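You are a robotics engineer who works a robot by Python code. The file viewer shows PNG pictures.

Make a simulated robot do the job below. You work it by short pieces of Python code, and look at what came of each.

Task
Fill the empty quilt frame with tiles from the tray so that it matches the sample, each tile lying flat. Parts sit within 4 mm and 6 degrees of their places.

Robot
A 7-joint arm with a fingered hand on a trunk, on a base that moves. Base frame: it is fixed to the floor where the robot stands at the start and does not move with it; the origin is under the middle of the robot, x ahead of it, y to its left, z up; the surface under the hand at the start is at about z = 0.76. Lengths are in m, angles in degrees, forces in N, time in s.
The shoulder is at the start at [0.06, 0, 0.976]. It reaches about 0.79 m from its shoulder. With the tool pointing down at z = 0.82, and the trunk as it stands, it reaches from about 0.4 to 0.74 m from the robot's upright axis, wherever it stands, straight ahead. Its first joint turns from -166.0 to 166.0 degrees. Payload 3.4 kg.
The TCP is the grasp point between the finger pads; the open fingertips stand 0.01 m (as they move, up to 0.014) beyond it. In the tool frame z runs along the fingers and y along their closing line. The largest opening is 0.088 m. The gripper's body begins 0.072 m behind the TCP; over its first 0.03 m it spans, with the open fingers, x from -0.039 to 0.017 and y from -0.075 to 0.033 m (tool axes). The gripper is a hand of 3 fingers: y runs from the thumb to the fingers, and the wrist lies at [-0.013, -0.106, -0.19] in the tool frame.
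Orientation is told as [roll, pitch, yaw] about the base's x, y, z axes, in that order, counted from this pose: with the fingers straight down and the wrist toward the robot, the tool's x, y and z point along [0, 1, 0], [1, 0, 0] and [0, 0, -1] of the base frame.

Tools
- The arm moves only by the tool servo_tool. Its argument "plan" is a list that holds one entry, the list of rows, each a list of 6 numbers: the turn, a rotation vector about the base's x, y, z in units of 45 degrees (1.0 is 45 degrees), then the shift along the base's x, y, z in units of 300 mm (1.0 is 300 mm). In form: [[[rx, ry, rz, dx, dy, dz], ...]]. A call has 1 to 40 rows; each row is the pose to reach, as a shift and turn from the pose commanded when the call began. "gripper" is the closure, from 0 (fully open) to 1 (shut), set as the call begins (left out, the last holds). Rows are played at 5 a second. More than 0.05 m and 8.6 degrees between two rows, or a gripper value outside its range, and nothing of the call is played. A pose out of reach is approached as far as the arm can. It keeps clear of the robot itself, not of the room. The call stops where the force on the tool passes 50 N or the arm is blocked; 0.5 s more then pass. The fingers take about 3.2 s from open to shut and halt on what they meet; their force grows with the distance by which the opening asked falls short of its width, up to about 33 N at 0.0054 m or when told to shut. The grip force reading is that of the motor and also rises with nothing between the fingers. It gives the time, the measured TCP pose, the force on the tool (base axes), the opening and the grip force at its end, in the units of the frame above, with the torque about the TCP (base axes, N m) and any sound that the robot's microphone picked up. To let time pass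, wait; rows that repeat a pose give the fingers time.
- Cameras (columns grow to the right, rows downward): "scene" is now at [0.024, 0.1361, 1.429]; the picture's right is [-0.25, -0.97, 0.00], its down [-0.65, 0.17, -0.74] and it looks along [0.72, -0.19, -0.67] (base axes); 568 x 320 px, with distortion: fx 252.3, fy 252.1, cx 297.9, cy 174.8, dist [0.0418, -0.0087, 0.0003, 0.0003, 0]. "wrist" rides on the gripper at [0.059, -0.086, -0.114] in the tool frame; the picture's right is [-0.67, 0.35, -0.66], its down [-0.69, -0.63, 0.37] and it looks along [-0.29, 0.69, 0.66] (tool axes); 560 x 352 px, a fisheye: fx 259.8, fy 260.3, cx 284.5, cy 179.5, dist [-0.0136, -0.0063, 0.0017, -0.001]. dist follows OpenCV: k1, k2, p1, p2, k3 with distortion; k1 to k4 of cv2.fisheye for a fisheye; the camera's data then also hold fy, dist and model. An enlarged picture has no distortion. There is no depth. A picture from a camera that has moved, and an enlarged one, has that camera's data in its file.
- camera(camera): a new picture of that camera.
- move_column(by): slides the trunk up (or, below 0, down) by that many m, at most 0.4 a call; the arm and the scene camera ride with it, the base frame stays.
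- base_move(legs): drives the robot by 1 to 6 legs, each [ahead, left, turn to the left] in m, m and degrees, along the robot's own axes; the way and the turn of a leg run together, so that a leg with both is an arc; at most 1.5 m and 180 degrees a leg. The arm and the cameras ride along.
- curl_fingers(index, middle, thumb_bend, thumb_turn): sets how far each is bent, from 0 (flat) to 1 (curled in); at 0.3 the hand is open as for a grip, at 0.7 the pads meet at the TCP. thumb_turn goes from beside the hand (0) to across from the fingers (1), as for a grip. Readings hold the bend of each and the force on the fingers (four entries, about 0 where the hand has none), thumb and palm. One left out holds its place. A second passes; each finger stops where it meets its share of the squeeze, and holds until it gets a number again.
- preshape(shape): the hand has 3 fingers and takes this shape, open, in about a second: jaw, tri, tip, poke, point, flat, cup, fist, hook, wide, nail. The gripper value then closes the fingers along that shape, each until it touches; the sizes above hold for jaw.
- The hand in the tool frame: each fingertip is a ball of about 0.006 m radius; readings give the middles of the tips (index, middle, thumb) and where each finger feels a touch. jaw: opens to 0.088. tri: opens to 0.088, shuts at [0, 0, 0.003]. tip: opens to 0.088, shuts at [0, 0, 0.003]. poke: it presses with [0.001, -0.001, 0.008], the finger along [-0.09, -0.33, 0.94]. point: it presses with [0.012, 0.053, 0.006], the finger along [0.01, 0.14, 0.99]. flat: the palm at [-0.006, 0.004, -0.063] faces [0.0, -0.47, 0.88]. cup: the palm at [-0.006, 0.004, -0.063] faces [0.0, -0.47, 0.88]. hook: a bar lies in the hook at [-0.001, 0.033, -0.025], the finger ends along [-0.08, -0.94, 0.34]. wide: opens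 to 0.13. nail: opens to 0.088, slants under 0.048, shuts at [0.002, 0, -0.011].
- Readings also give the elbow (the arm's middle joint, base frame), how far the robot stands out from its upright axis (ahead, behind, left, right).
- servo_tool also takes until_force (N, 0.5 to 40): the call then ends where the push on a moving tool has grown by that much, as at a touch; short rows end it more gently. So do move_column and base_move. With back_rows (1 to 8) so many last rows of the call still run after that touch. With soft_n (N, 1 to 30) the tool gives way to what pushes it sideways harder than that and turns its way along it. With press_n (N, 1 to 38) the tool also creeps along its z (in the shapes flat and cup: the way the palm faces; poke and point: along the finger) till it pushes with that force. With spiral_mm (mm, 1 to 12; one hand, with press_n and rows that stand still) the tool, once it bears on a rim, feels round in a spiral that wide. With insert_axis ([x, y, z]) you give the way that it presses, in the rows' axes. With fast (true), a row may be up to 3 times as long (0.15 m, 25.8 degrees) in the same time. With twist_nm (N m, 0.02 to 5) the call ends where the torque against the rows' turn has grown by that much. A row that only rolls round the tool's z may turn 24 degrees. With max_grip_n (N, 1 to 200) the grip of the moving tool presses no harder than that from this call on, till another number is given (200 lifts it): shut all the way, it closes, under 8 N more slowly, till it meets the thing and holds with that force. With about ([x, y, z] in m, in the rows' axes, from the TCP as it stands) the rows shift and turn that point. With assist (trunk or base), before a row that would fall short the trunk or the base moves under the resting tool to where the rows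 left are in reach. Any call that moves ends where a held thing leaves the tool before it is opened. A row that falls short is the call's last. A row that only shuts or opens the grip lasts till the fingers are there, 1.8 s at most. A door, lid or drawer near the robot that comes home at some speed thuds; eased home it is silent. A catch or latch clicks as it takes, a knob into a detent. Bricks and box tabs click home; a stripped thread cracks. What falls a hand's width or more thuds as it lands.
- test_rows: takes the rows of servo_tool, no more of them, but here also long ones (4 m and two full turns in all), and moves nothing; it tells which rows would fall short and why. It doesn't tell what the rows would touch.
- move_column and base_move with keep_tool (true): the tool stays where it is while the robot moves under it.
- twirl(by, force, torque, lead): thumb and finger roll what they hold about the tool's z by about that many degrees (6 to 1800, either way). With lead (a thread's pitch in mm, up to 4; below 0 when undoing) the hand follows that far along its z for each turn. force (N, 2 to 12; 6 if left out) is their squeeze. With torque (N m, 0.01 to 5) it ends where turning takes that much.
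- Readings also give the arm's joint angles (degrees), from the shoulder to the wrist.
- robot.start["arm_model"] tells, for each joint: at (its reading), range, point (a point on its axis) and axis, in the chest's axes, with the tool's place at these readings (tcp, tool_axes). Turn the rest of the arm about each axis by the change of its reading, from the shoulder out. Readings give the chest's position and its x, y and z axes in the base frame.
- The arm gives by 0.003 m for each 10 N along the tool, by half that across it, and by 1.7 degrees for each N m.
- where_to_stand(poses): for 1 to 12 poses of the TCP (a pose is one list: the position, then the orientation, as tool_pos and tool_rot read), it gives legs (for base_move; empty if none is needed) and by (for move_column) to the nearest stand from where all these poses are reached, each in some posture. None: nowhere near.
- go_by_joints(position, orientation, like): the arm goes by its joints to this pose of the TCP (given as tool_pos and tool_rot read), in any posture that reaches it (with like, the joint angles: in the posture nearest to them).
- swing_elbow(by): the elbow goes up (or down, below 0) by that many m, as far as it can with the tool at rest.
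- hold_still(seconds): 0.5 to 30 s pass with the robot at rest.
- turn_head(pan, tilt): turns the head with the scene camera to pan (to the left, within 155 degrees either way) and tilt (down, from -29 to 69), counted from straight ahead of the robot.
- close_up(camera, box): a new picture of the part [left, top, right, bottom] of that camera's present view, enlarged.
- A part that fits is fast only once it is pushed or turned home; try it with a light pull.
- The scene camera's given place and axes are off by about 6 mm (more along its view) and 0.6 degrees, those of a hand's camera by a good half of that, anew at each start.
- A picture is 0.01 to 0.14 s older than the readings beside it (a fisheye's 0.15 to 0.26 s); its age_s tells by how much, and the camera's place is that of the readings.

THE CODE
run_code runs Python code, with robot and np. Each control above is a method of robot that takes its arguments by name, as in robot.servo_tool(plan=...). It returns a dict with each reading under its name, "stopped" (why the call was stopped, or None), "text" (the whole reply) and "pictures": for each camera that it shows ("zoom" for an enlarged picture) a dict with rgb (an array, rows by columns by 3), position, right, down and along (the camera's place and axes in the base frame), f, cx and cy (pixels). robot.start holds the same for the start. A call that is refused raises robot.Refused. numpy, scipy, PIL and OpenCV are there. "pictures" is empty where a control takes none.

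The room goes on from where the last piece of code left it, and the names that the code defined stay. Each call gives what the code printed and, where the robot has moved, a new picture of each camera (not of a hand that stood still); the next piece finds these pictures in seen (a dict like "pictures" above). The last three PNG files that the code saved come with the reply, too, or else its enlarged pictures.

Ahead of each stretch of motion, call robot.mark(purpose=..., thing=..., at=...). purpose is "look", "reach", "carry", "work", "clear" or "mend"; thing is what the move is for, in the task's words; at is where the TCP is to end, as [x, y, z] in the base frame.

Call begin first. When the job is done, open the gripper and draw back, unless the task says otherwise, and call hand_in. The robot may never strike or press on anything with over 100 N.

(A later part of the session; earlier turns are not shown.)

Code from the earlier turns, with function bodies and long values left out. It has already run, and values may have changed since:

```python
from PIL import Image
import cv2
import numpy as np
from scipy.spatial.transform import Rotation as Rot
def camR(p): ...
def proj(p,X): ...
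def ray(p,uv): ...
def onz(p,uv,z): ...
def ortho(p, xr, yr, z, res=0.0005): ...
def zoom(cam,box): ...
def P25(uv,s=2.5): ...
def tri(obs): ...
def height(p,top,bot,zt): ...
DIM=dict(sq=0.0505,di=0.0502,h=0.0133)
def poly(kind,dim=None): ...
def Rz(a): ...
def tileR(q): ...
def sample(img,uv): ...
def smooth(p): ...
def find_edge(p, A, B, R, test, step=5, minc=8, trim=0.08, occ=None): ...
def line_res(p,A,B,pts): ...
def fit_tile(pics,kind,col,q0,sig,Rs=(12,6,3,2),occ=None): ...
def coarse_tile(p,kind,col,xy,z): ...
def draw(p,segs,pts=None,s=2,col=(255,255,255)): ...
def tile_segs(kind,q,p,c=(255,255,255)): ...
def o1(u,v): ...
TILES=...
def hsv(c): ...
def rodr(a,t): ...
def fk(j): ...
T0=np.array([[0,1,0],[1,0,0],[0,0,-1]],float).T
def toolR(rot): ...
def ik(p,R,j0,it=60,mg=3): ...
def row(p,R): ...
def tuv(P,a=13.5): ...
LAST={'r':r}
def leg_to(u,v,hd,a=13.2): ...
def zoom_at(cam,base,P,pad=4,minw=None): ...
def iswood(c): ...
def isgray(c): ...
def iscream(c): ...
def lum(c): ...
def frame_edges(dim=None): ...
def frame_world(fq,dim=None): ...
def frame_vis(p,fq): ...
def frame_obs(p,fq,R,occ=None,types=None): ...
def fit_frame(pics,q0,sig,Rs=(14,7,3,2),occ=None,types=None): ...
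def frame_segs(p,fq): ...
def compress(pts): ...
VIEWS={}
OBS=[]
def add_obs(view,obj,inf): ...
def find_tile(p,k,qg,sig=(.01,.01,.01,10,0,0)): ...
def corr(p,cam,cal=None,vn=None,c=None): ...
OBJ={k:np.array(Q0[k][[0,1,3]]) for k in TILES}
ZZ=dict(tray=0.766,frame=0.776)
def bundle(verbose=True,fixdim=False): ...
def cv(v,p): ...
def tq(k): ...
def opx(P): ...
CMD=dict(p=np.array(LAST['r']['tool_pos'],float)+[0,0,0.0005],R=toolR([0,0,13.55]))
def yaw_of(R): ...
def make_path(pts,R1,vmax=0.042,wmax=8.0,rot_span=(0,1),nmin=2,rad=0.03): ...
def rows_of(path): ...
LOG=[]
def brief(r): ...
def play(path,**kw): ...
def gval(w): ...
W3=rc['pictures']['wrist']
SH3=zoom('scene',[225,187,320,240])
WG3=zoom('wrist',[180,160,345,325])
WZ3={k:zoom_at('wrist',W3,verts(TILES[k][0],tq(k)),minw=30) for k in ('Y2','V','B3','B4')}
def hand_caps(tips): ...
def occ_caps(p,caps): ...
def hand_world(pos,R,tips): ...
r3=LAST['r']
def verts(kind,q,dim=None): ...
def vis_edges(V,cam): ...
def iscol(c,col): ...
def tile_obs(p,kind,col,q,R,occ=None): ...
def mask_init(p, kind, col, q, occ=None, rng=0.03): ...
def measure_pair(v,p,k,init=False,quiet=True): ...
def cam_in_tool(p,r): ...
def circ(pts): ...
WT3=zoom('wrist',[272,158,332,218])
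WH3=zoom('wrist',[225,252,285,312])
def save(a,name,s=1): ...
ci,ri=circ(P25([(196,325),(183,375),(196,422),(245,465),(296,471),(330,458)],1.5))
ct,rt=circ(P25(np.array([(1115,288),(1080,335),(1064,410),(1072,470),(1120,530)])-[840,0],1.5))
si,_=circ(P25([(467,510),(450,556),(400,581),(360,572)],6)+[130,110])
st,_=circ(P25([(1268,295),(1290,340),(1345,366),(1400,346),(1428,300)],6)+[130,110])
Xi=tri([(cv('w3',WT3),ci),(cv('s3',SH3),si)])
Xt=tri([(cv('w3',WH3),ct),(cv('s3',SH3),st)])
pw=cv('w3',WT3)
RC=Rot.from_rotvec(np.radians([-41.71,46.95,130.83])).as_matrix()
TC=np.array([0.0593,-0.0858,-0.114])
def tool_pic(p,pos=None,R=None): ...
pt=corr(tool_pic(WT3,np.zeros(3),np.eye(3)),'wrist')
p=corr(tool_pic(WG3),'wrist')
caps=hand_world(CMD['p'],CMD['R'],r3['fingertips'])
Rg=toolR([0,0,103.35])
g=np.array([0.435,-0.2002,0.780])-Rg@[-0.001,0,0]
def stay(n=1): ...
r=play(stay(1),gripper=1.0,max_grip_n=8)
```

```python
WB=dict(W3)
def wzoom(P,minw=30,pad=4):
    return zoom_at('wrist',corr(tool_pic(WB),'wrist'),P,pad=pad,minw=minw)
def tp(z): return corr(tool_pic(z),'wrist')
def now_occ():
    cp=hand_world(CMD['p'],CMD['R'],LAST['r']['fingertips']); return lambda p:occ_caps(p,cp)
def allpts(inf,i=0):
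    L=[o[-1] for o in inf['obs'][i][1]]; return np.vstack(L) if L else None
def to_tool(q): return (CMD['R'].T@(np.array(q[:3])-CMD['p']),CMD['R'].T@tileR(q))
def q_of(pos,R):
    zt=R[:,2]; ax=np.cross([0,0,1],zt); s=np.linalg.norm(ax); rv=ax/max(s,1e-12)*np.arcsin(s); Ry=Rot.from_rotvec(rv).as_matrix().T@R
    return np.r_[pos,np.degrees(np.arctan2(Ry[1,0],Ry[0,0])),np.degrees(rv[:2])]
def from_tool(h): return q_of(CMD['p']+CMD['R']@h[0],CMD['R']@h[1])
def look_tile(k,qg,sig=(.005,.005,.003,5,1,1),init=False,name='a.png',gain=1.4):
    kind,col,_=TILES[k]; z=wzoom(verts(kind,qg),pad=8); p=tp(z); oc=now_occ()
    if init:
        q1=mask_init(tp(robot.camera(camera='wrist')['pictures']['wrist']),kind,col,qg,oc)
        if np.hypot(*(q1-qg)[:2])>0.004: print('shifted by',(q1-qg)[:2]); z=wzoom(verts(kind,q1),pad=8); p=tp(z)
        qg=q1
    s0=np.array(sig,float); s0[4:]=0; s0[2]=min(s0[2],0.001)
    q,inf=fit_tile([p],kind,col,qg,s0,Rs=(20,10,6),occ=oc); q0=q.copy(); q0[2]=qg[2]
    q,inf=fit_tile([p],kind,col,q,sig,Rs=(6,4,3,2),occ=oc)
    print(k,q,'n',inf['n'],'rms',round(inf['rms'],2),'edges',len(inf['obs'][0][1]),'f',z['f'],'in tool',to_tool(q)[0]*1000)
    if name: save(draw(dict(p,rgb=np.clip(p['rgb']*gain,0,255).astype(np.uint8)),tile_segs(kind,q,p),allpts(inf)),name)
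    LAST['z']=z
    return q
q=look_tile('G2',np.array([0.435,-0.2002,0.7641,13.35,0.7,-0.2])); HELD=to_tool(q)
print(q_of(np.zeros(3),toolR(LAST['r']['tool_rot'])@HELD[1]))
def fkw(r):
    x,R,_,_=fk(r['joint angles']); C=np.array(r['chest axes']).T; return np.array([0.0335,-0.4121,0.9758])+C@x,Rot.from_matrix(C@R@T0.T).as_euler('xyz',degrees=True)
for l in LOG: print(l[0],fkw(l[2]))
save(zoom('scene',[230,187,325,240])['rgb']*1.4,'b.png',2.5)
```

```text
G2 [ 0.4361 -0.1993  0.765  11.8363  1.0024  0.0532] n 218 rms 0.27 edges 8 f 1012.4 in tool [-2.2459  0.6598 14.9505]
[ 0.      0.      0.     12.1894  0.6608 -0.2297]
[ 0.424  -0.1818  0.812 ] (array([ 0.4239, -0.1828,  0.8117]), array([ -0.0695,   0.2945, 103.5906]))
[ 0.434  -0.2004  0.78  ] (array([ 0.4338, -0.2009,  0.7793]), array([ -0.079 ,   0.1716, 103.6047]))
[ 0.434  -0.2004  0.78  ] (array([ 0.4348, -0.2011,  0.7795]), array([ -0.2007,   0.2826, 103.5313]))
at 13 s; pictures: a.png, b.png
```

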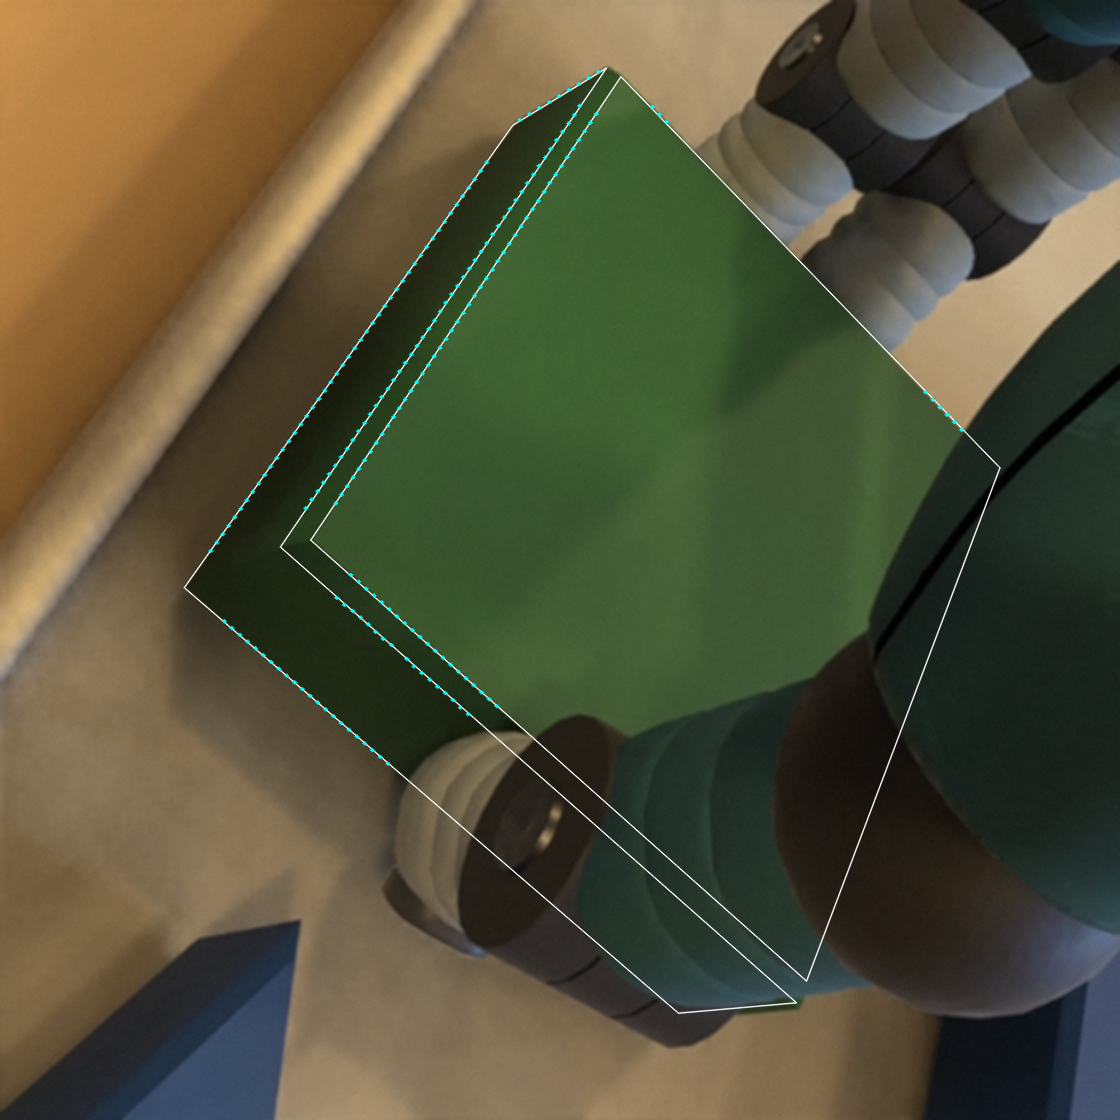

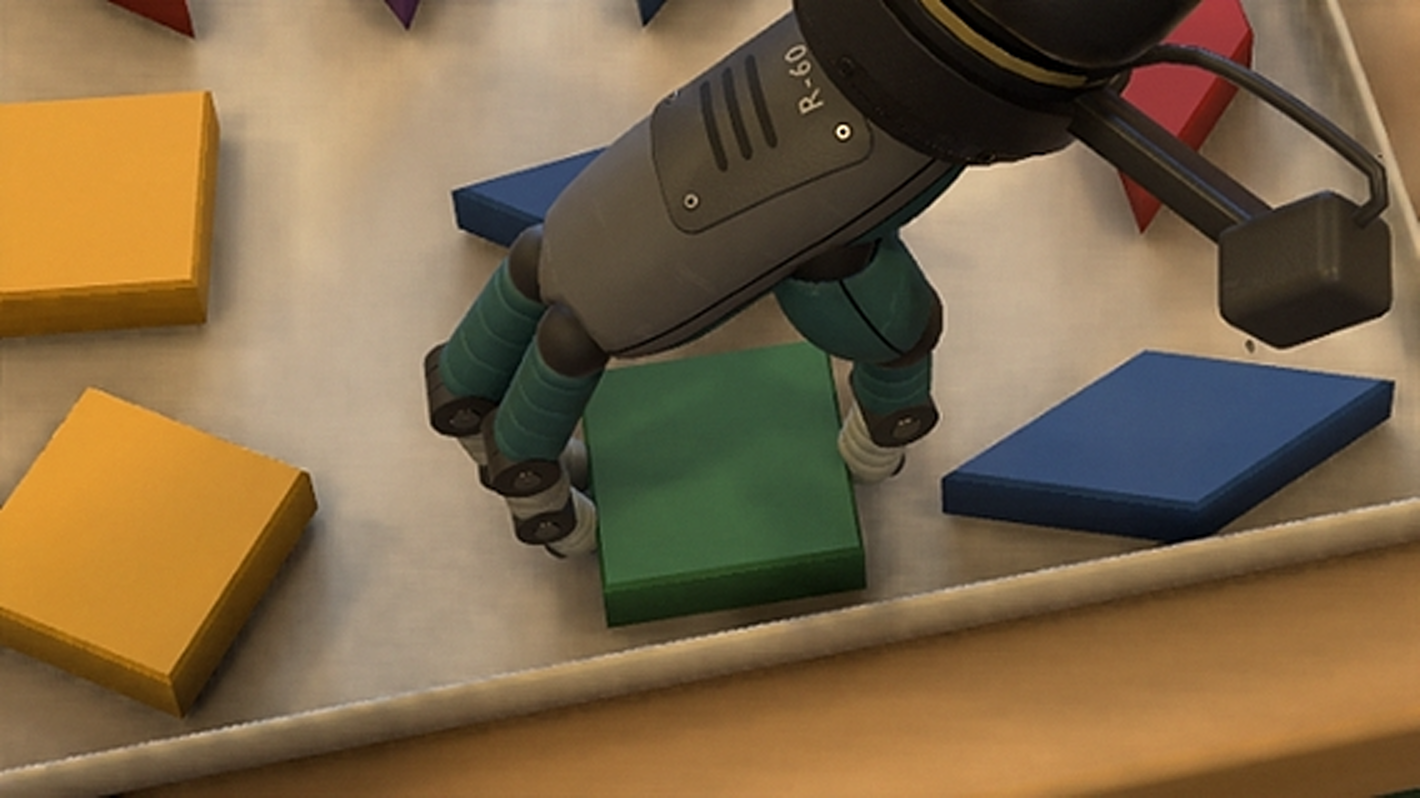

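```python
def slot(ang,sqc=0.0634,d1=0.0193,d2=0.01885):
    # ang: direction of the place from the frame's middle; returns u,v,yaw in the frame
    k=int(ang//90); a=ang-90*k
    uv={45:(sqc,sqc),22.5:(d1+d2*2**.5,d1),67.5:(d1,d1+d2*2**.5)}[a]
    return np.r_[(Rz(90*k)@[uv[0],uv[1],0])[:2],0 if a==45 else ang]
FQ=np.r_[OBJ['F'][:2],ZZ['frame'],OBJ['F'][2],0,0]
def tool_for(s,hgt,fq,held,yaw_near,sym,level=False):
    Rf=tileR(fq); pos=fq[:3]+Rf@[s[0],s[1],hgt]; best=None
    for k in range(int(360/sym)):
        R=Rf@Rz(s[2]+k*sym)@held[1].T; d=abs((yaw_of(R)-yaw_near+180)%360-180)
        if best is None or d<best[0]: best=(d,R)
    R=best[1] if level else toolR([0,0,yaw_of(best[1])])
    return pos-R@held[0],R
def in_frame(q,fq): Rf=tileR(fq); o=q_of(Rf.T@(np.array(q[:3])-fq[:3])*1000,Rf.T@tileR(q)); return o
def from_frame(o,fq): Rf=tileR(fq); return q_of(fq[:3]+Rf@(np.array(o[:3])/1000),Rf@tileR(o))
def carry(p1,R1,thing,zc=0.835):
    robot.mark(purpose='carry',thing=thing,at=[float(p1[0]),float(p1[1]),0.795])
    p0=CMD['p']; path=make_path([[p0[0],p0[1],zc],[p1[0],p1[1],zc+0.005],p1],R1,vmax=0.036,rot_span=(0.14,0.95),rad=0.025)
    t=robot.test_rows(plan=[rows_of(path)])['text']; assert t.startswith('every'),t
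    return play(path)
s=slot(135,sqc=0.0620); p1,R1=tool_for(s,0.013,FQ,HELD,13,90); print(p1,yaw_of(R1))
r=carry(p1,R1,'green square tile')
```

```text
[ 0.6249 -0.4121  0.8033] 14.7096292070236
t 17.2 stop None pos [ 0.6266 -0.4116  0.8019] rot [-0.1, -0.2, 14.9] | cmd [ 0.6249 -0.4121  0.8033] 14.71
  F [-0.8, 0.2, 0.4] w 0.0463 grip 7.9 ff [4.6, 2.8, 0.1, 0.0, 7.7, 0.1] tips [[0.0051, 0.0295, 0.0036], [-0.0099, 0.0297, 0.0037], [-0.0002, -0.0305, 0.004]] j [17.3, 35.4, -4.4, 95.4, 49.0, 20.4, -63.7] elbow [0.2725, -0.4133, 1.168]
at 17 s; pictures: scene, wrist
```

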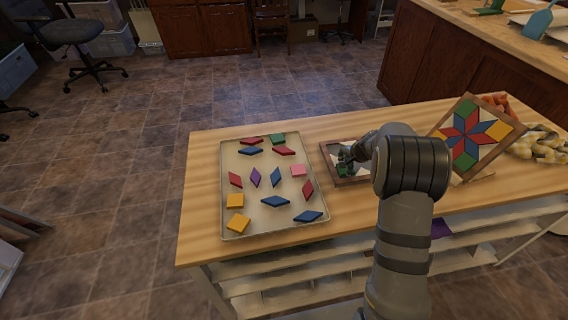

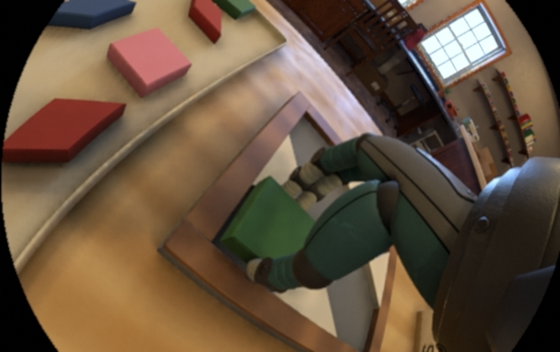

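```python
PLACED={}   # name -> pose in the frame (mm, deg)
def occ_tiles(p,tl,pad=4):
    H=[]
    for kind,q in tl:
        V=verts(kind,q)
        if ((V-p['position'])@p['along']).min()>0.01: H.append(cv2.convexHull(proj(p,V).astype(np.float32)))
    return lambda uv:np.array([any(cv2.pointPolygonTest(h,(float(w[0]),float(w[1])),True)>-pad for h in H) for w in uv],bool)
def frame_boxes(fq,oc):
    b=tp(WB); P=np.vstack([np.linspace(A,B,12) for n,A,B,t in frame_vis(b,fq)]); uv=proj(b,P)
    uv=uv[(uv[:,0]>75)&(uv[:,0]<470)&(uv[:,1]>2)&(uv[:,1]<350)]; uv=uv[~oc(b)(uv)]; boxes=[]; S=135
    while len(uv)>5 and len(boxes)<5:
        best=max(((int(((uv>[x+3,y+3])&(uv<[x+S-3,y+S-3])).all(1).sum()),x,y) for x in range(70,345,8) for y in list(range(0,352-S,8))+[352-S]))
        _,x,y=best; m=((uv>[x+3,y+3])&(uv<[x+S-3,y+S-3])).all(1)
        if m.sum()<5: break
        boxes.append([x,y,x+S,y+S]); uv=uv[~m]
    return boxes
def mosaic(ims,n=2):
    ims=list(ims)
    while len(ims)%n: ims.append(ims[0]*0)
    return np.vstack([np.hstack(ims[i:i+n]) for i in range(0,len(ims),n)])
def look_frame(fq,held=None,name='b.png'):
    oc=now_occ(); Z=[zoom('wrist',b) for b in frame_boxes(fq,oc)]; P=[tp(z) for z in Z]
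    def mk(fq,pad):
        tl=[(TILES[k][0],from_frame(o,fq)) for k,o in PLACED.items()]+([held] if held else [])
        def f(p):
            a,b=oc(p),occ_tiles(p,tl,pad); return lambda uv:a(uv)|b(uv)
        return f
    q,inf=fit_frame(P,fq,[.004,.004,.002,1,0,0],Rs=(24,12,7),occ=mk(fq,6))
    q,inf=fit_frame(P,q,[.004,.004,.002,1,.5,.5],Rs=(6,4,3,2),occ=mk(q,4))
    print('frame',q,'n',inf['n'],'rms',round(inf['rms'],2))
    if name: save(mosaic([draw(p,frame_segs(p,q)+[sg for k,o in PLACED.items() for sg in tile_segs(TILES[k][0],from_frame(o,q),p,(255,255,0))],allpts(inf,i),s=1) for i,p in enumerate(P)],2 if len(P)<5 else 3),name)
    LAST['fz']=Z
    return q
q=look_tile('G2',from_tool(HELD),sig=(.002,.002,.001,3,2,2)); HELD=to_tool(q)
fq=look_frame(FQ,('sq',q)); print('tile in frame',in_frame(q,fq))
save(zoom('scene',[305,135,400,190])['rgb']*1.3,'c.png',2.5)
```

```text
G2 [  0.626   -0.4145   0.7887 -75.685    0.4971  -1.0684] n 193 rms 0.22 edges 9 f 1014.3 in tool [-2.5702  0.4891 14.6827]
frame [ 0.6982 -0.4608  0.7767 12.9483  0.1006  0.5483] n 659 rms 0.64
tile in frame [-60.1183  61.3535  11.1618 -88.6299   0.0243  -1.6645]
at 17 s; pictures: a.png, b.png, c.png
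```

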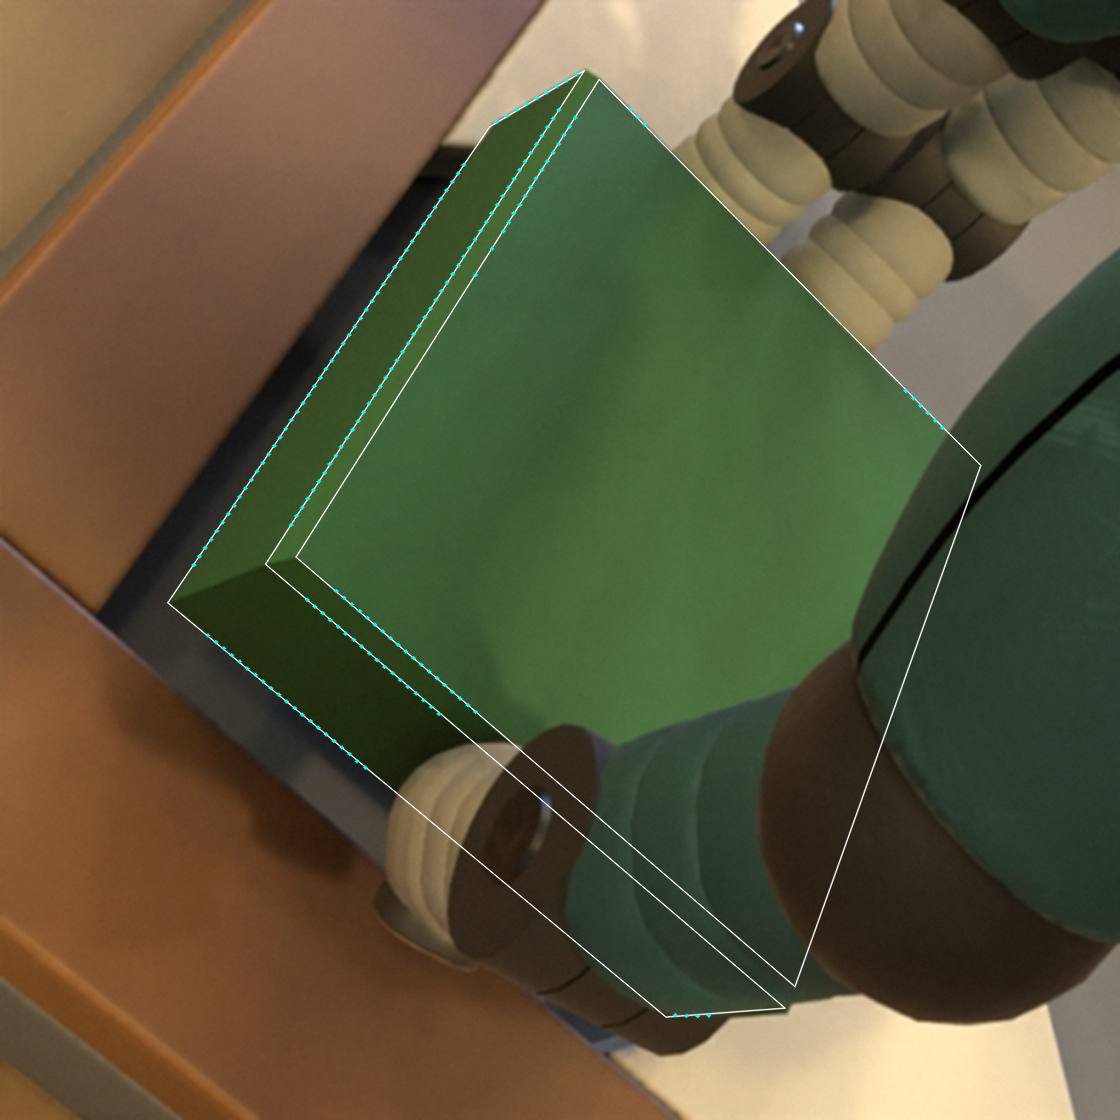

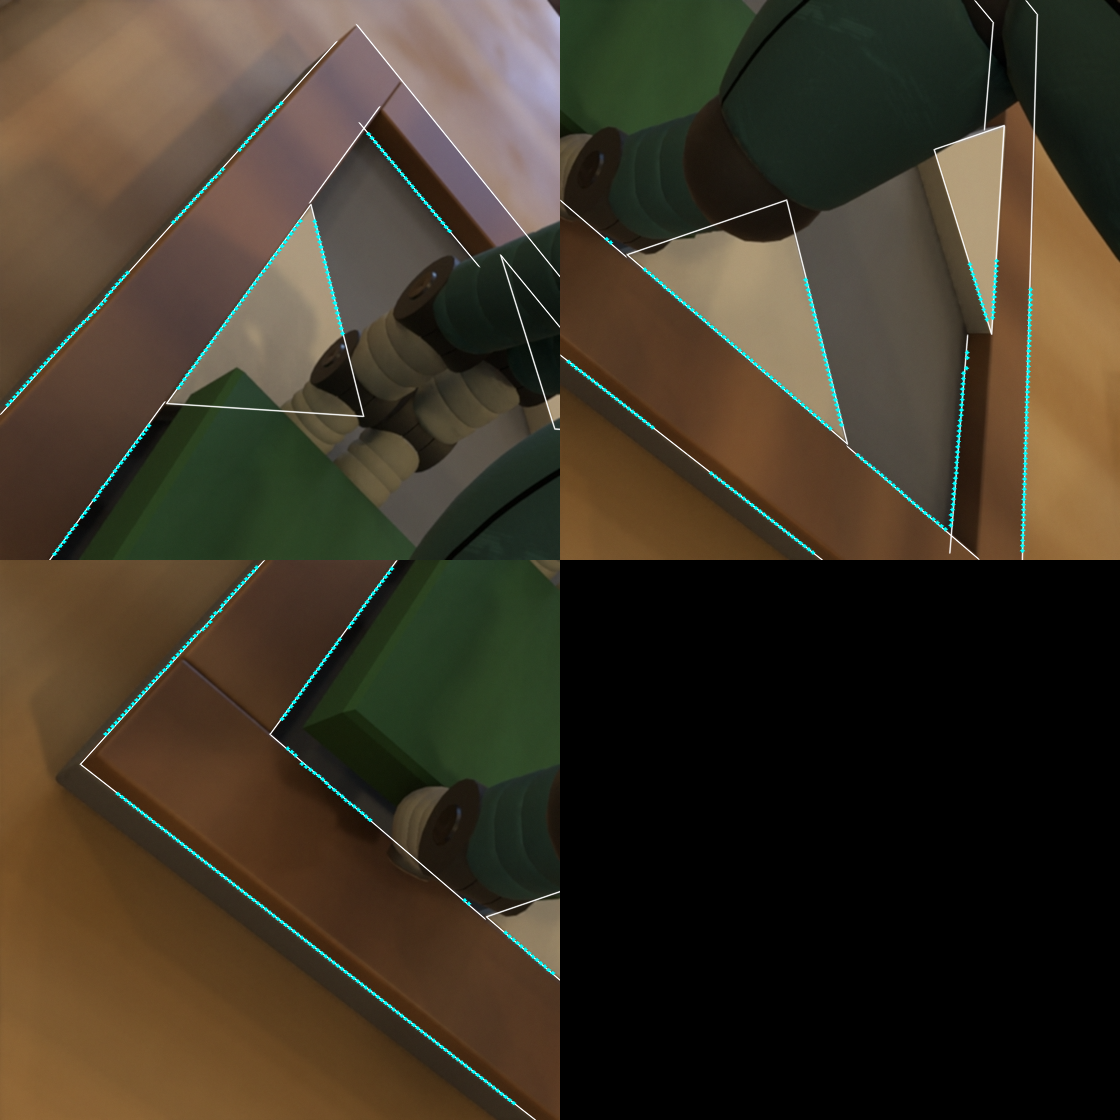

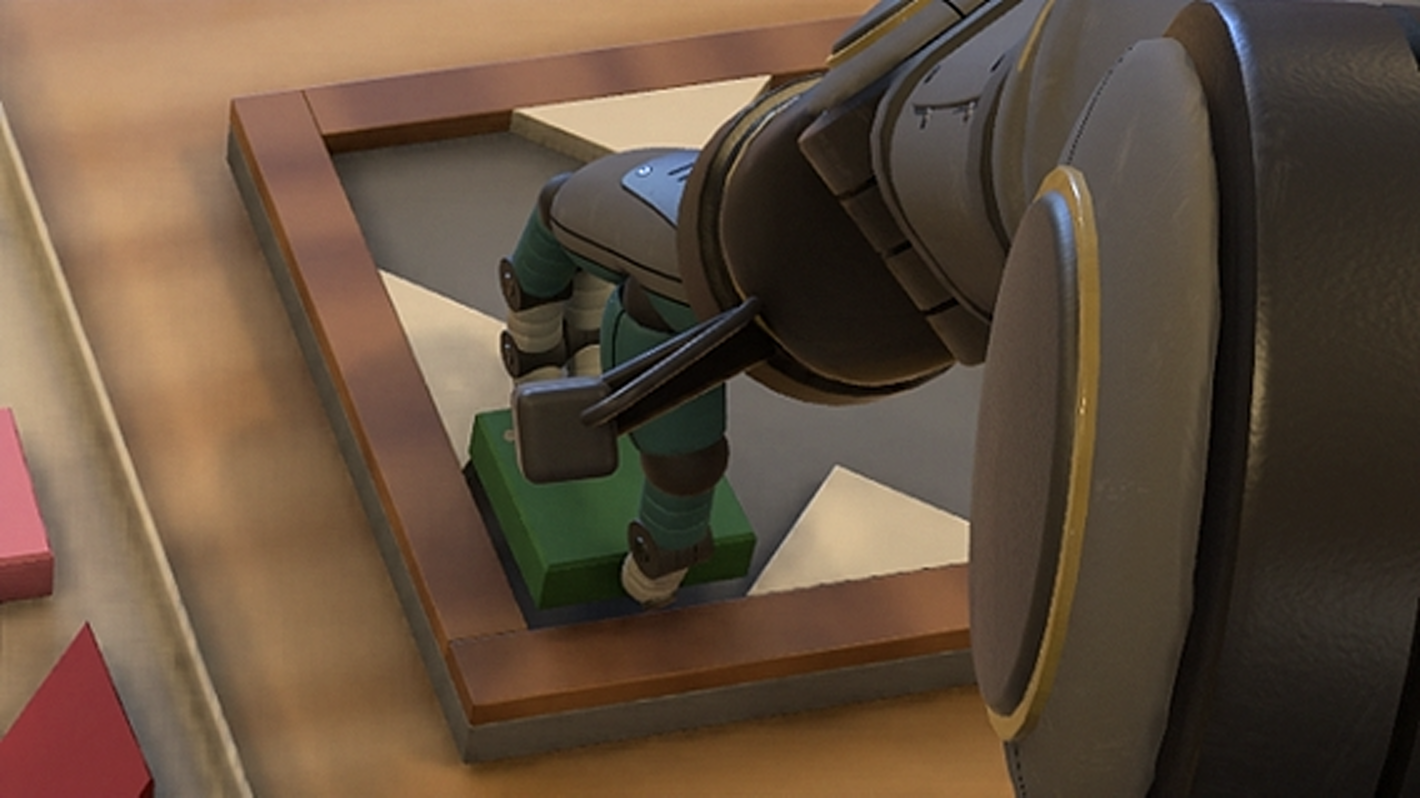

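```python
DIM['th']=DIM['rh']
def frame_edges(dim=None):
    d=dim or DIM; fi,ap,rh,fo,hy,th=[d[k] for k in ('fi','ap','rh','fo','hy','th')]; t=hy-ap
    e=[((ap,0,th),(hy,-t,th),'leg'),((hy,t,th),(ap,0,th),'leg'),((hy,-t,th),(hy,t,th),'hyp'),
       ((fi,fi,rh),(fi,t,rh),'it'),((fi,-t,rh),(fi,-fi,rh),'it'),((fi,fi,0),(fi,t,0),'ib'),((fi,-t,0),(fi,-fi,0),'ib'),
       ((fo,-fo,rh),(fo,0,rh),'ot'),((fo,0,rh),(fo,fo,rh),'ot'),((fo,-fo,0),(fo,0,0),'ob'),((fo,0,0),(fo,fo,0),'ob')]
    A=np.array([x[:2] for x in e],float); Q=np.array([[0,-1,0],[1,0,0],[0,0,1.]])
    return np.concatenate([A@np.linalg.matrix_power(Q,k).T for k in range(4)]),[x[2] for x in e]*4
def add_view(v,items):
    VIEWS[v]=dict(cam='wrist',c=CMD['p'].copy(),caps=hand_world(CMD['p'],CMD['R'],LAST['r']['fingertips']),sig=[.0012,.0012,.0012,.35,.35,.3])
    for z,k in items: measure_pair(v,tool_pic(z),k,quiet=False)
def add_frame_view(v,fq,held=None):
    VIEWS[v]=dict(cam='wrist',c=CMD['p'].copy(),sig=[.0012,.0012,.0012,.35,.35,.3]); oc=now_occ()
    tl=[(TILES[k][0],from_frame(o,fq)) for k,o in PLACED.items()]+([held] if held else [])
    for z in LAST['fz']:
        p=tp(z); a,b=oc(p),occ_tiles(p,tl,4); add_obs(v,'F',dict(obs=[(tool_pic(z),frame_obs(p,fq,3,lambda uv:a(uv)|b(uv)))]))
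add_frame_view('w5',fq,('sq',q))
for k in ('P','R2'):
    z=wzoom(verts(TILES[k][0],tq(k))); qq,inf=fit_tile([tp(z)],TILES[k][0],TILES[k][1],mask_init(tp(z),TILES[k][0],TILES[k][1],tq(k),None,0.01),[.005,.005,.003,3,.5,.5]); print(k,qq,inf['n'],inf['rms'])
    add_obs('w5',k,dict(obs=[(tool_pic(z),inf['obs'][0][1])]))
bundle()
q=look_tile('G2',from_tool(HELD),sig=(.002,.002,.001,3,2,2),name=None); HELD=to_tool(q)
fq=look_frame(fq,('sq',q),name=None); print('tile in frame',in_frame(q,fq))
E,ty=frame_world(fq)
for o in OBS:
    if o[0]=='w5' and o[2]=='F': n=o[3][0]; print(n//11,ty[n],np.round(line_res(corr(o[1],'wrist'),E[n][0],E[n][1],o[4]),2),end='; ')
```

```text
P [ 0.637  -0.2529  0.7646 11.9296  0.1435  0.0934] 367 0.40974931549551763
R2 [ 0.7393 -0.1934  0.7629 77.5946  0.5168 -0.4273] 321 0.45856496603716823
median |r| px 0.14764991464137833
c:scene [-0.0016 -0.0018  0.0025  0.2619  0.0408 -0.1278  0.0023] +- [0.0016 0.0017 0.0025 0.0742 0.1337 0.1343 0.0015]
c:wrist [-0.0021 -0.0014 -0.0028 -0.0492 -0.2105  0.2074  0.0005] +- [0.0014 0.0011 0.0016 0.1194 0.0927 0.1205 0.0006]
v:s0 [ 0.      0.0011 -0.0007 -0.0452 -0.0019 -0.0427] +- [0.0011 0.0011 0.0007 0.0739 0.0729 0.1132]
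v:s2 [ 0.0007 -0.0001  0.0005  0.0025  0.018   0.0166] +- [0.0009 0.001  0.0007 0.0727 0.0731 0.1126]
v:w0 [-0.0012  0.0008  0.001  -0.0964 -0.0252 -0.1966] +- [0.001  0.001  0.0006 0.08   0.0798 0.1076]
v:w2 [ 0.0005 -0.0003 -0.0023  0.0755  0.1044 -0.0707] +- [0.0009 0.0009 0.0006 0.0771 0.0773 0.1071]
v:w3 [-0.0005 -0.0004  0.0017  0.0283  0.1553  0.0619] +- [0.0009 0.0009 0.0006 0.0892 0.0822 0.109 ]
v:s3 [ 0.     -0.0007  0.0002  0.032  -0.0274  0.0309] +- [0.0011 0.0011 0.0008 0.0825 0.0843 0.1153]
v:w5 [ 0.0007  0.0001 -0.0006  0.0936 -0.1745  0.3078] +- [0.0009 0.0008 0.0006 0.0777 0.0794 0.1074]
o:F [ 0.6997 -0.4601 13.1855] +- [0.0013 0.0013 0.147 ]
z [0.7651 0.7763] +- [0.0023 0.0023]
{'sq': 51.27, 'di': 50.97, 'h': 13.33, 'fi': 89.13, 'ap': 52.52, 'rh': 7.34, 'fo': 108.47, 'hy': 88.85, 'ci': 0.97, 'ch': 1.53, 'th': 7.6} [0.1469 0.1474 0.0449 0.2594 0.1555 0.0707 0.3142 0.2581 0.0149 0.0193 0.0454]
G2 [  0.6258  -0.4142   0.7891 -75.6773   0.5784  -0.9956] n 194 rms 0.17 edges 9 f 1013.3 in tool [-2.2187  0.4078 14.2272]
frame [ 0.6986 -0.4606  0.7767 12.8802 -0.1188  0.2197] n 624 rms 0.37
tile in frame [-60.6726  61.4919  12.232  -88.5574   0.4087  -1.3401]
0 ib [-0.03  0.25]; 1 leg [0.08 0.08]; 1 hyp [-0.2   0.13]; 1 it [0.09 0.41]; 1 ob [0.37 0.06]; 1 ob [0.28 0.59]; 2 leg [-0.15 -0.11]; 2 hyp [-0.1  -0.17]; 2 it [-0.27 -0.46]; 2 ob [-0.05 -0.12]; 2 ob [-0.13 -0.17]; 3 leg [0.43 0.45]; 3 hyp [-0.    0.05]; 3 ib [0.54 0.56]; 3 ot [0.37 0.37]; 1 it [0.31 0.13]; 1 ob [0.16 0.16]; 2 hyp [-0.05  0.02]; 2 it [-0.2  -0.92]; 2 ob [-0.04 -0.04];
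at 17 s; pictures: 103_zoom.png, 104_zoom.png, 105_zoom.png
```

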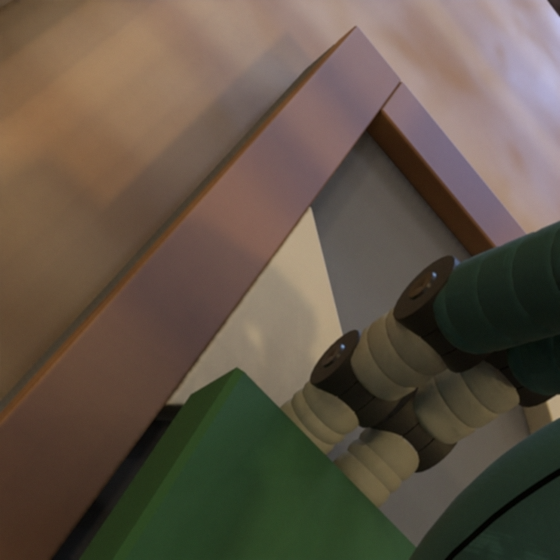

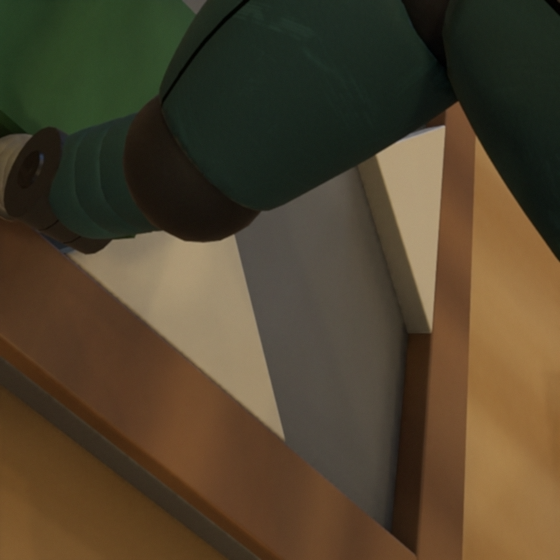

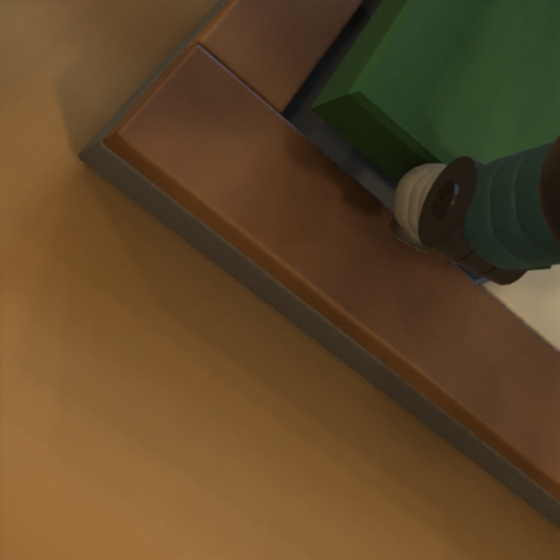

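```python
DIM.update(rh=0.0074,th=0.00755,h=0.0134)
slot.__defaults__=(0.06315,0.01915,0.0188)
def lin(wps,step=0.003):
    out=[]; p,R=CMD['p'],CMD['R']
    for p1,R1 in wps:
        rv=Rot.from_matrix(R1@R.T).as_rotvec(); n=max(1,int(np.ceil(max(np.linalg.norm(p1-p)/step,np.degrees(np.linalg.norm(rv))/1.5))))
        out+=[(p+(p1-p)*i/n,Rot.from_rotvec(rv*i/n).as_matrix()@R) for i in range(1,n+1)]; p,R=p1,R1
    return out
w1=tool_for(slot(135,sqc=0.0622),0.0095,fq,HELD,13,90,True); w2=tool_for(slot(135,sqc=0.0622),0.0062,fq,HELD,13,90,True); w3=tool_for(slot(135),0.0042,fq,HELD,13,90,True)
r=play(lin([w1,w2,w3])+[w3],until_force=3); print(r.get('touch'),r.get('mean force'))
q=look_tile('G2',from_tool(HELD),sig=(.002,.002,.001,3,2,2)); HELD=to_tool(q)
fq=look_frame(fq,('sq',q),name=None); print('tile in frame',in_frame(q,fq))
```

```text
t 18.9 stop stopped in row 6: the force on the tool changed by as much as was asked; the commanded pose now lies on the row's line, as far along as the tool got pos [ 0.6233 -0.4124  0.7961] rot [-0.4, 1.4, 13.4] | cmd [ 0.6224 -0.4109  0.7953] 13.26
  F [-0.1, -0.3, 0.4] w 0.0463 grip 7.6 ff [4.7, 3.1, 0.0, 0.1, 7.9, 0.0] tips [[0.0051, 0.0295, 0.0036], [-0.0099, 0.0297, 0.0037], [-0.0002, -0.0305, 0.004]] j [13.8, 36.1, -7.7, 95.0, 46.6, 20.6, -58.7] elbow [0.2766, -0.3999, 1.1671]
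time: 18.9
tool_pos: [0.6233, -0.4124, 0.7961]
tool_rot: [-0.4, 1.4, 13.4]
ft_force: [-0.1, -0.3, 0.4]
ft_torque: [-0.05, 0.01, 0.02]
gripper_width: 0.0463
grasp_force: 7.6
shape: jaw
bend: [0.49, 0.49, 0.49, 1.0]
finger forces: [4.7, 3.1, 0.0, 0.1, 7.9, 0.0]
fingertips: [[0.0051, 0.0295, 0.0036], [-0.0099, 0.0297, 0.0037], [-0.0002, -0.0305, 0.004]]
touch: [[0.0047, 0.0254, 0.0026], [-0.0096, 0.0259, 0.0031], [-0.0007, -0.0263, 0.0028]]
joint angles: [13.8, 36.1, -7.7, 95.0, 46.6, 20.6, -58.7]
elbow: [0.2766, -0.3999, 1.1671]
joints allow a turn about the tool's z of: [120.0, -80.0]
trunk travel left (down, up): [-0.449, 0.141]
robot x, y, heading: [0.0303, -0.4144, 13.6]
stands out: [0.631, 0.246, 0.26, 0.257]
chest position: [0.035, -0.4117, 0.9755]
chest axes: [[0.9723, 0.2337, 0.0], [-0.2337, 0.9723, -0.0002], [-0.0001, 0.0002, 1.0]]
head pan, tilt: [-12.0, 47.9]
stopped in row 6: the force on the tool changed by as much as was asked; the commanded pose now lies on the row's line, as far along as the tool got
[[0.0047, 0.0254, 0.0026], [-0.0096, 0.0259, 0.0031], [-0.0007, -0.0263, 0.0028]] None
G2 [  0.6239  -0.4142   0.7817 -76.8956   0.5031  -1.1075] n 172 rms 0.42 edges 7 f 1013.3 in tool [-1.759   0.5022 14.3684]
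frame [ 0.6992 -0.4615  0.7761 13.0747 -0.0739 -0.0396] n 584 rms 0.31
tile in frame [-62.6661  63.1232   5.7537 -89.9712   0.3205  -1.1707]
at 19 s; pictures: scene, wrist, a.png
```

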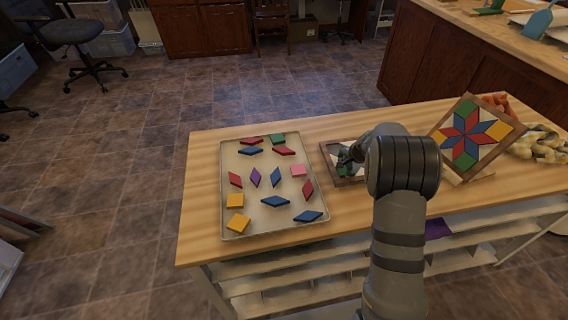

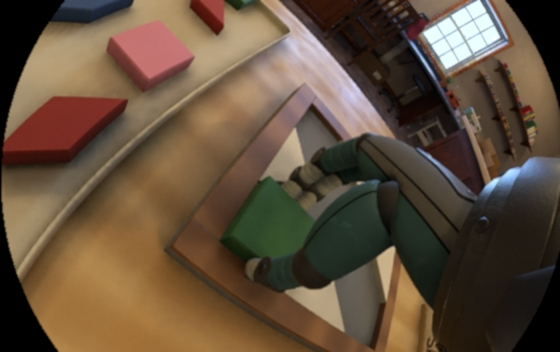

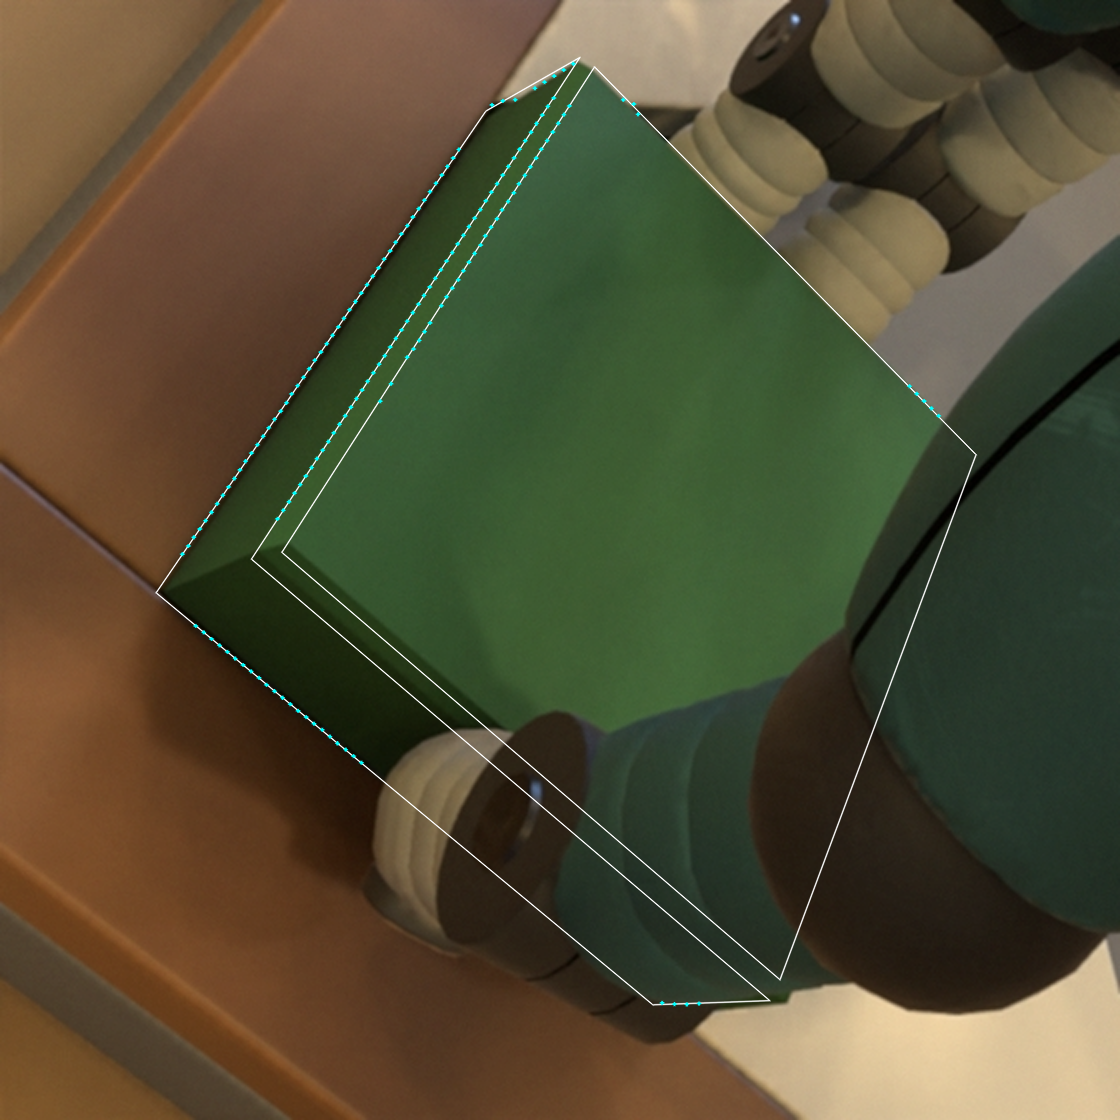

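```python
def sync():
    tips=np.array(LAST['r']['fingertips']); E=[]
    for k in range(6):
        d=np.full(3,k/6000); t=robot.test_rows(plan=[[[0,0,0]+(d/0.3).tolist()]])['text']
        E.append((np.array(eval(t.split('(base frame):')[1].split('\n')[0]))-tips@CMD['R'].T).mean(0)-d)
    return np.mean(E,0)
pn=sync(); print(pn,CMD['p'],w3[0]); fq[:3]+=pn-CMD['p']; CMD['p']=pn
robot.mark(purpose='clear',thing='green square tile',at=(CMD['p']+[0,0,0.03]).tolist())
r=play(stay(1),gripper=gval(0.058))
def tile_obs(p,kind,col,q,R,occ=None):
    V=verts(kind,q); O=[]; ppm=p['f']/((np.array(q[:3])-p['position'])@p['along'])/1000
    for i,j,ty in vis_edges(V,p['position']):
        if MODE['top'] and (4<=i<8 or 4<=j<8): continue
        if ty=='sil': pts=find_edge(p,V[i],V[j],R,lambda ci,co:iscol(ci,col)&(~iscol(co,col)|(MODE['top']&(lum(co)<0.5*lum(ci)))),occ=occ,minc=6)
        elif (R<=3 or (MODE['top'] and R<=6)) and ppm>3.5: pts=find_edge(p,V[i],V[j],min(R,3.5 if MODE['top'] else 2.5),(lambda ci,co:iscol(ci,col)&(iscol(co,col)|MODE['top'])&(lum(ci)>lum(co))),occ=occ,minc=4)
        else: continue
        if len(pts): O.append((i,j,pts))
    return O
MODE={'top':False}
def look_placed(k,o,fq,name='a.png',sig=(.002,.002,0,2,0,0)):
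    kind,col,_=TILES[k]; qg=from_frame(o,fq); z=wzoom(verts(kind,qg),pad=8); p=tp(z); MODE['top']=True
    try: q,inf=fit_tile([p],kind,col,qg,sig,Rs=(12,6,4,3,2),occ=now_occ())
    finally: MODE['top']=False
    o=in_frame(q,fq); print(k,'lies at',o,'n',inf['n'],'rms',round(inf['rms'],2),'edges',len(inf['obs'][0][1]))
    if name: save(draw(dict(p,rgb=np.clip(p['rgb']*1.4,0,255).astype(np.uint8)),tile_segs(kind,q,p),allpts(inf)),name)
    return o
o=np.array([-62.8,62.8,0,0,0,0]); PLACED['G2']=o
fq=look_frame(fq,name=None); PLACED['G2']=look_placed('G2',o,fq)
```

```text
[ 0.6243 -0.4115  0.7985] [ 0.6233 -0.4124  0.7961] [ 0.6224 -0.4109  0.7953]
t 20.1 stop None pos [ 0.6234 -0.4121  0.7965] rot [-0.3, 1.5, 13.4] | cmd [ 0.6243 -0.4115  0.7985] 13.26
  F [0.4, 0.8, -1.0] w 0.0573 grip 0.2 ff [0.0, 0.0, 0.1, 0.0, 0.0, 0.1] tips [[0.0046, 0.0347, 0.0028], [-0.0094, 0.0345, 0.0036], [-0.0001, -0.0359, 0.0022]] j [13.8, 36.0, -7.7, 95.1, 46.6, 20.6, -58.6] elbow [0.2766, -0.3999, 1.1671]
frame [ 0.7002 -0.4608  0.778  13.0996 -0.0896  0.0195] n 555 rms 0.31
G2 lies at [-62.4434  62.9455   0.0005   0.2534   0.      -0.    ] n 163 rms 0.6 edges 5
at 20 s; pictures: scene, wrist, a.png
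```

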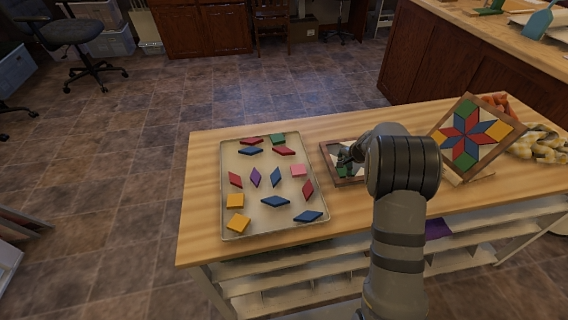

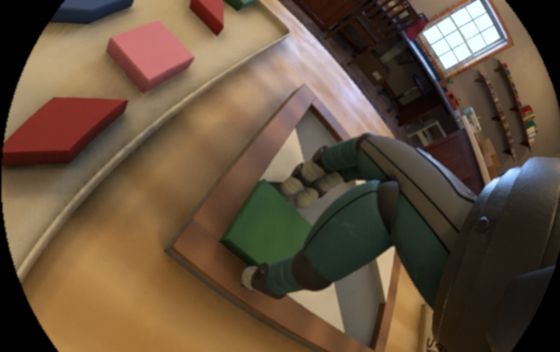

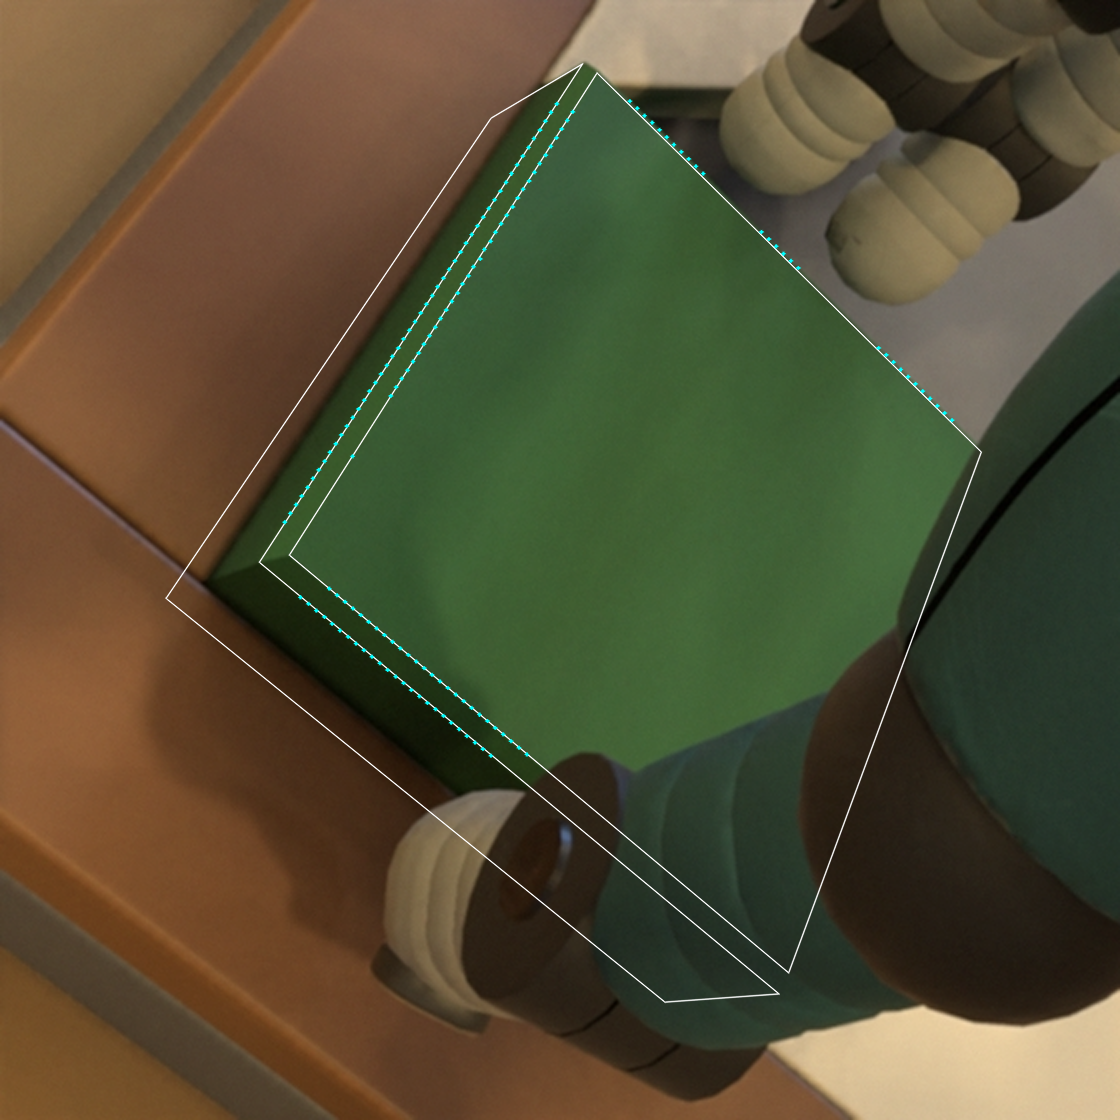

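```python
CMD['p']-=np.array([0.0016,-0.0002,0.0013]); FQ=np.array([0.6988,-0.4605,0.7766,13.0,0,0])
def grip_pose(k,q,yaw_near,hz=0.0155):
    kind=TILES[k][0]; base,sym=(q[3],90) if kind=='sq' else (q[3]+67.5,180)
    y=base+sym*np.round((yaw_near-base)/sym); R=toolR([0,0,y])
    return np.array(q[:3])-R@[-0.0012 if kind=='sq' else 0.0028,0,hz],R
def reach(k,yaw_near,thing,opening=None,zc=0.835,off=(0,0,0)):
    g,R=grip_pose(k,tq(k),yaw_near); g=g+off; p0=CMD['p']; robot.mark(purpose='reach',thing=thing,at=g.tolist())
    path=make_path([[p0[0],p0[1],zc+0.005],[g[0],g[1],zc],g+[0,0,0.024]],R,vmax=0.04,rot_span=(0.14,0.95),rad=0.025)
    t=robot.test_rows(plan=[rows_of(path)])['text']; assert t.startswith('every'),t
    play(path,**({'gripper':gval(opening)} if opening else {}))
    return look_tile(k,tq(k),sig=(.005,.005,.002,5,.4,.4),init=True)
q=reach('Y2',-22,'yellow square tile',0.062)
```

```text
t 24.9 stop None pos [ 0.4164 -0.085   0.8048] rot [-0.1, -0.1, -21.6] | cmd [ 0.4171 -0.0833  0.8046] -21.78
  F [0.0, 0.0, 0.4] w 0.0617 grip 0.1 ff [0.0, 0.0, 0.0, 0.1, 0.1, 0.0] tips [[0.0051, 0.0368, 0.0027], [-0.0087, 0.0373, 0.0038], [0.0002, -0.0368, 0.003]] j [-96.4, 58.5, -70.9, 104.1, 26.5, 41.8, 60.3] elbow [0.0434, -0.1726, 1.1055]
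Y2 [ 0.4177 -0.0844  0.7647 68.3323 -0.1784 -0.2126] n 285 rms 0.25 edges 9 f 1076.7 in tool [-0.8354  0.9138 39.9443]
at 25 s; pictures: scene, wrist, a.png
```

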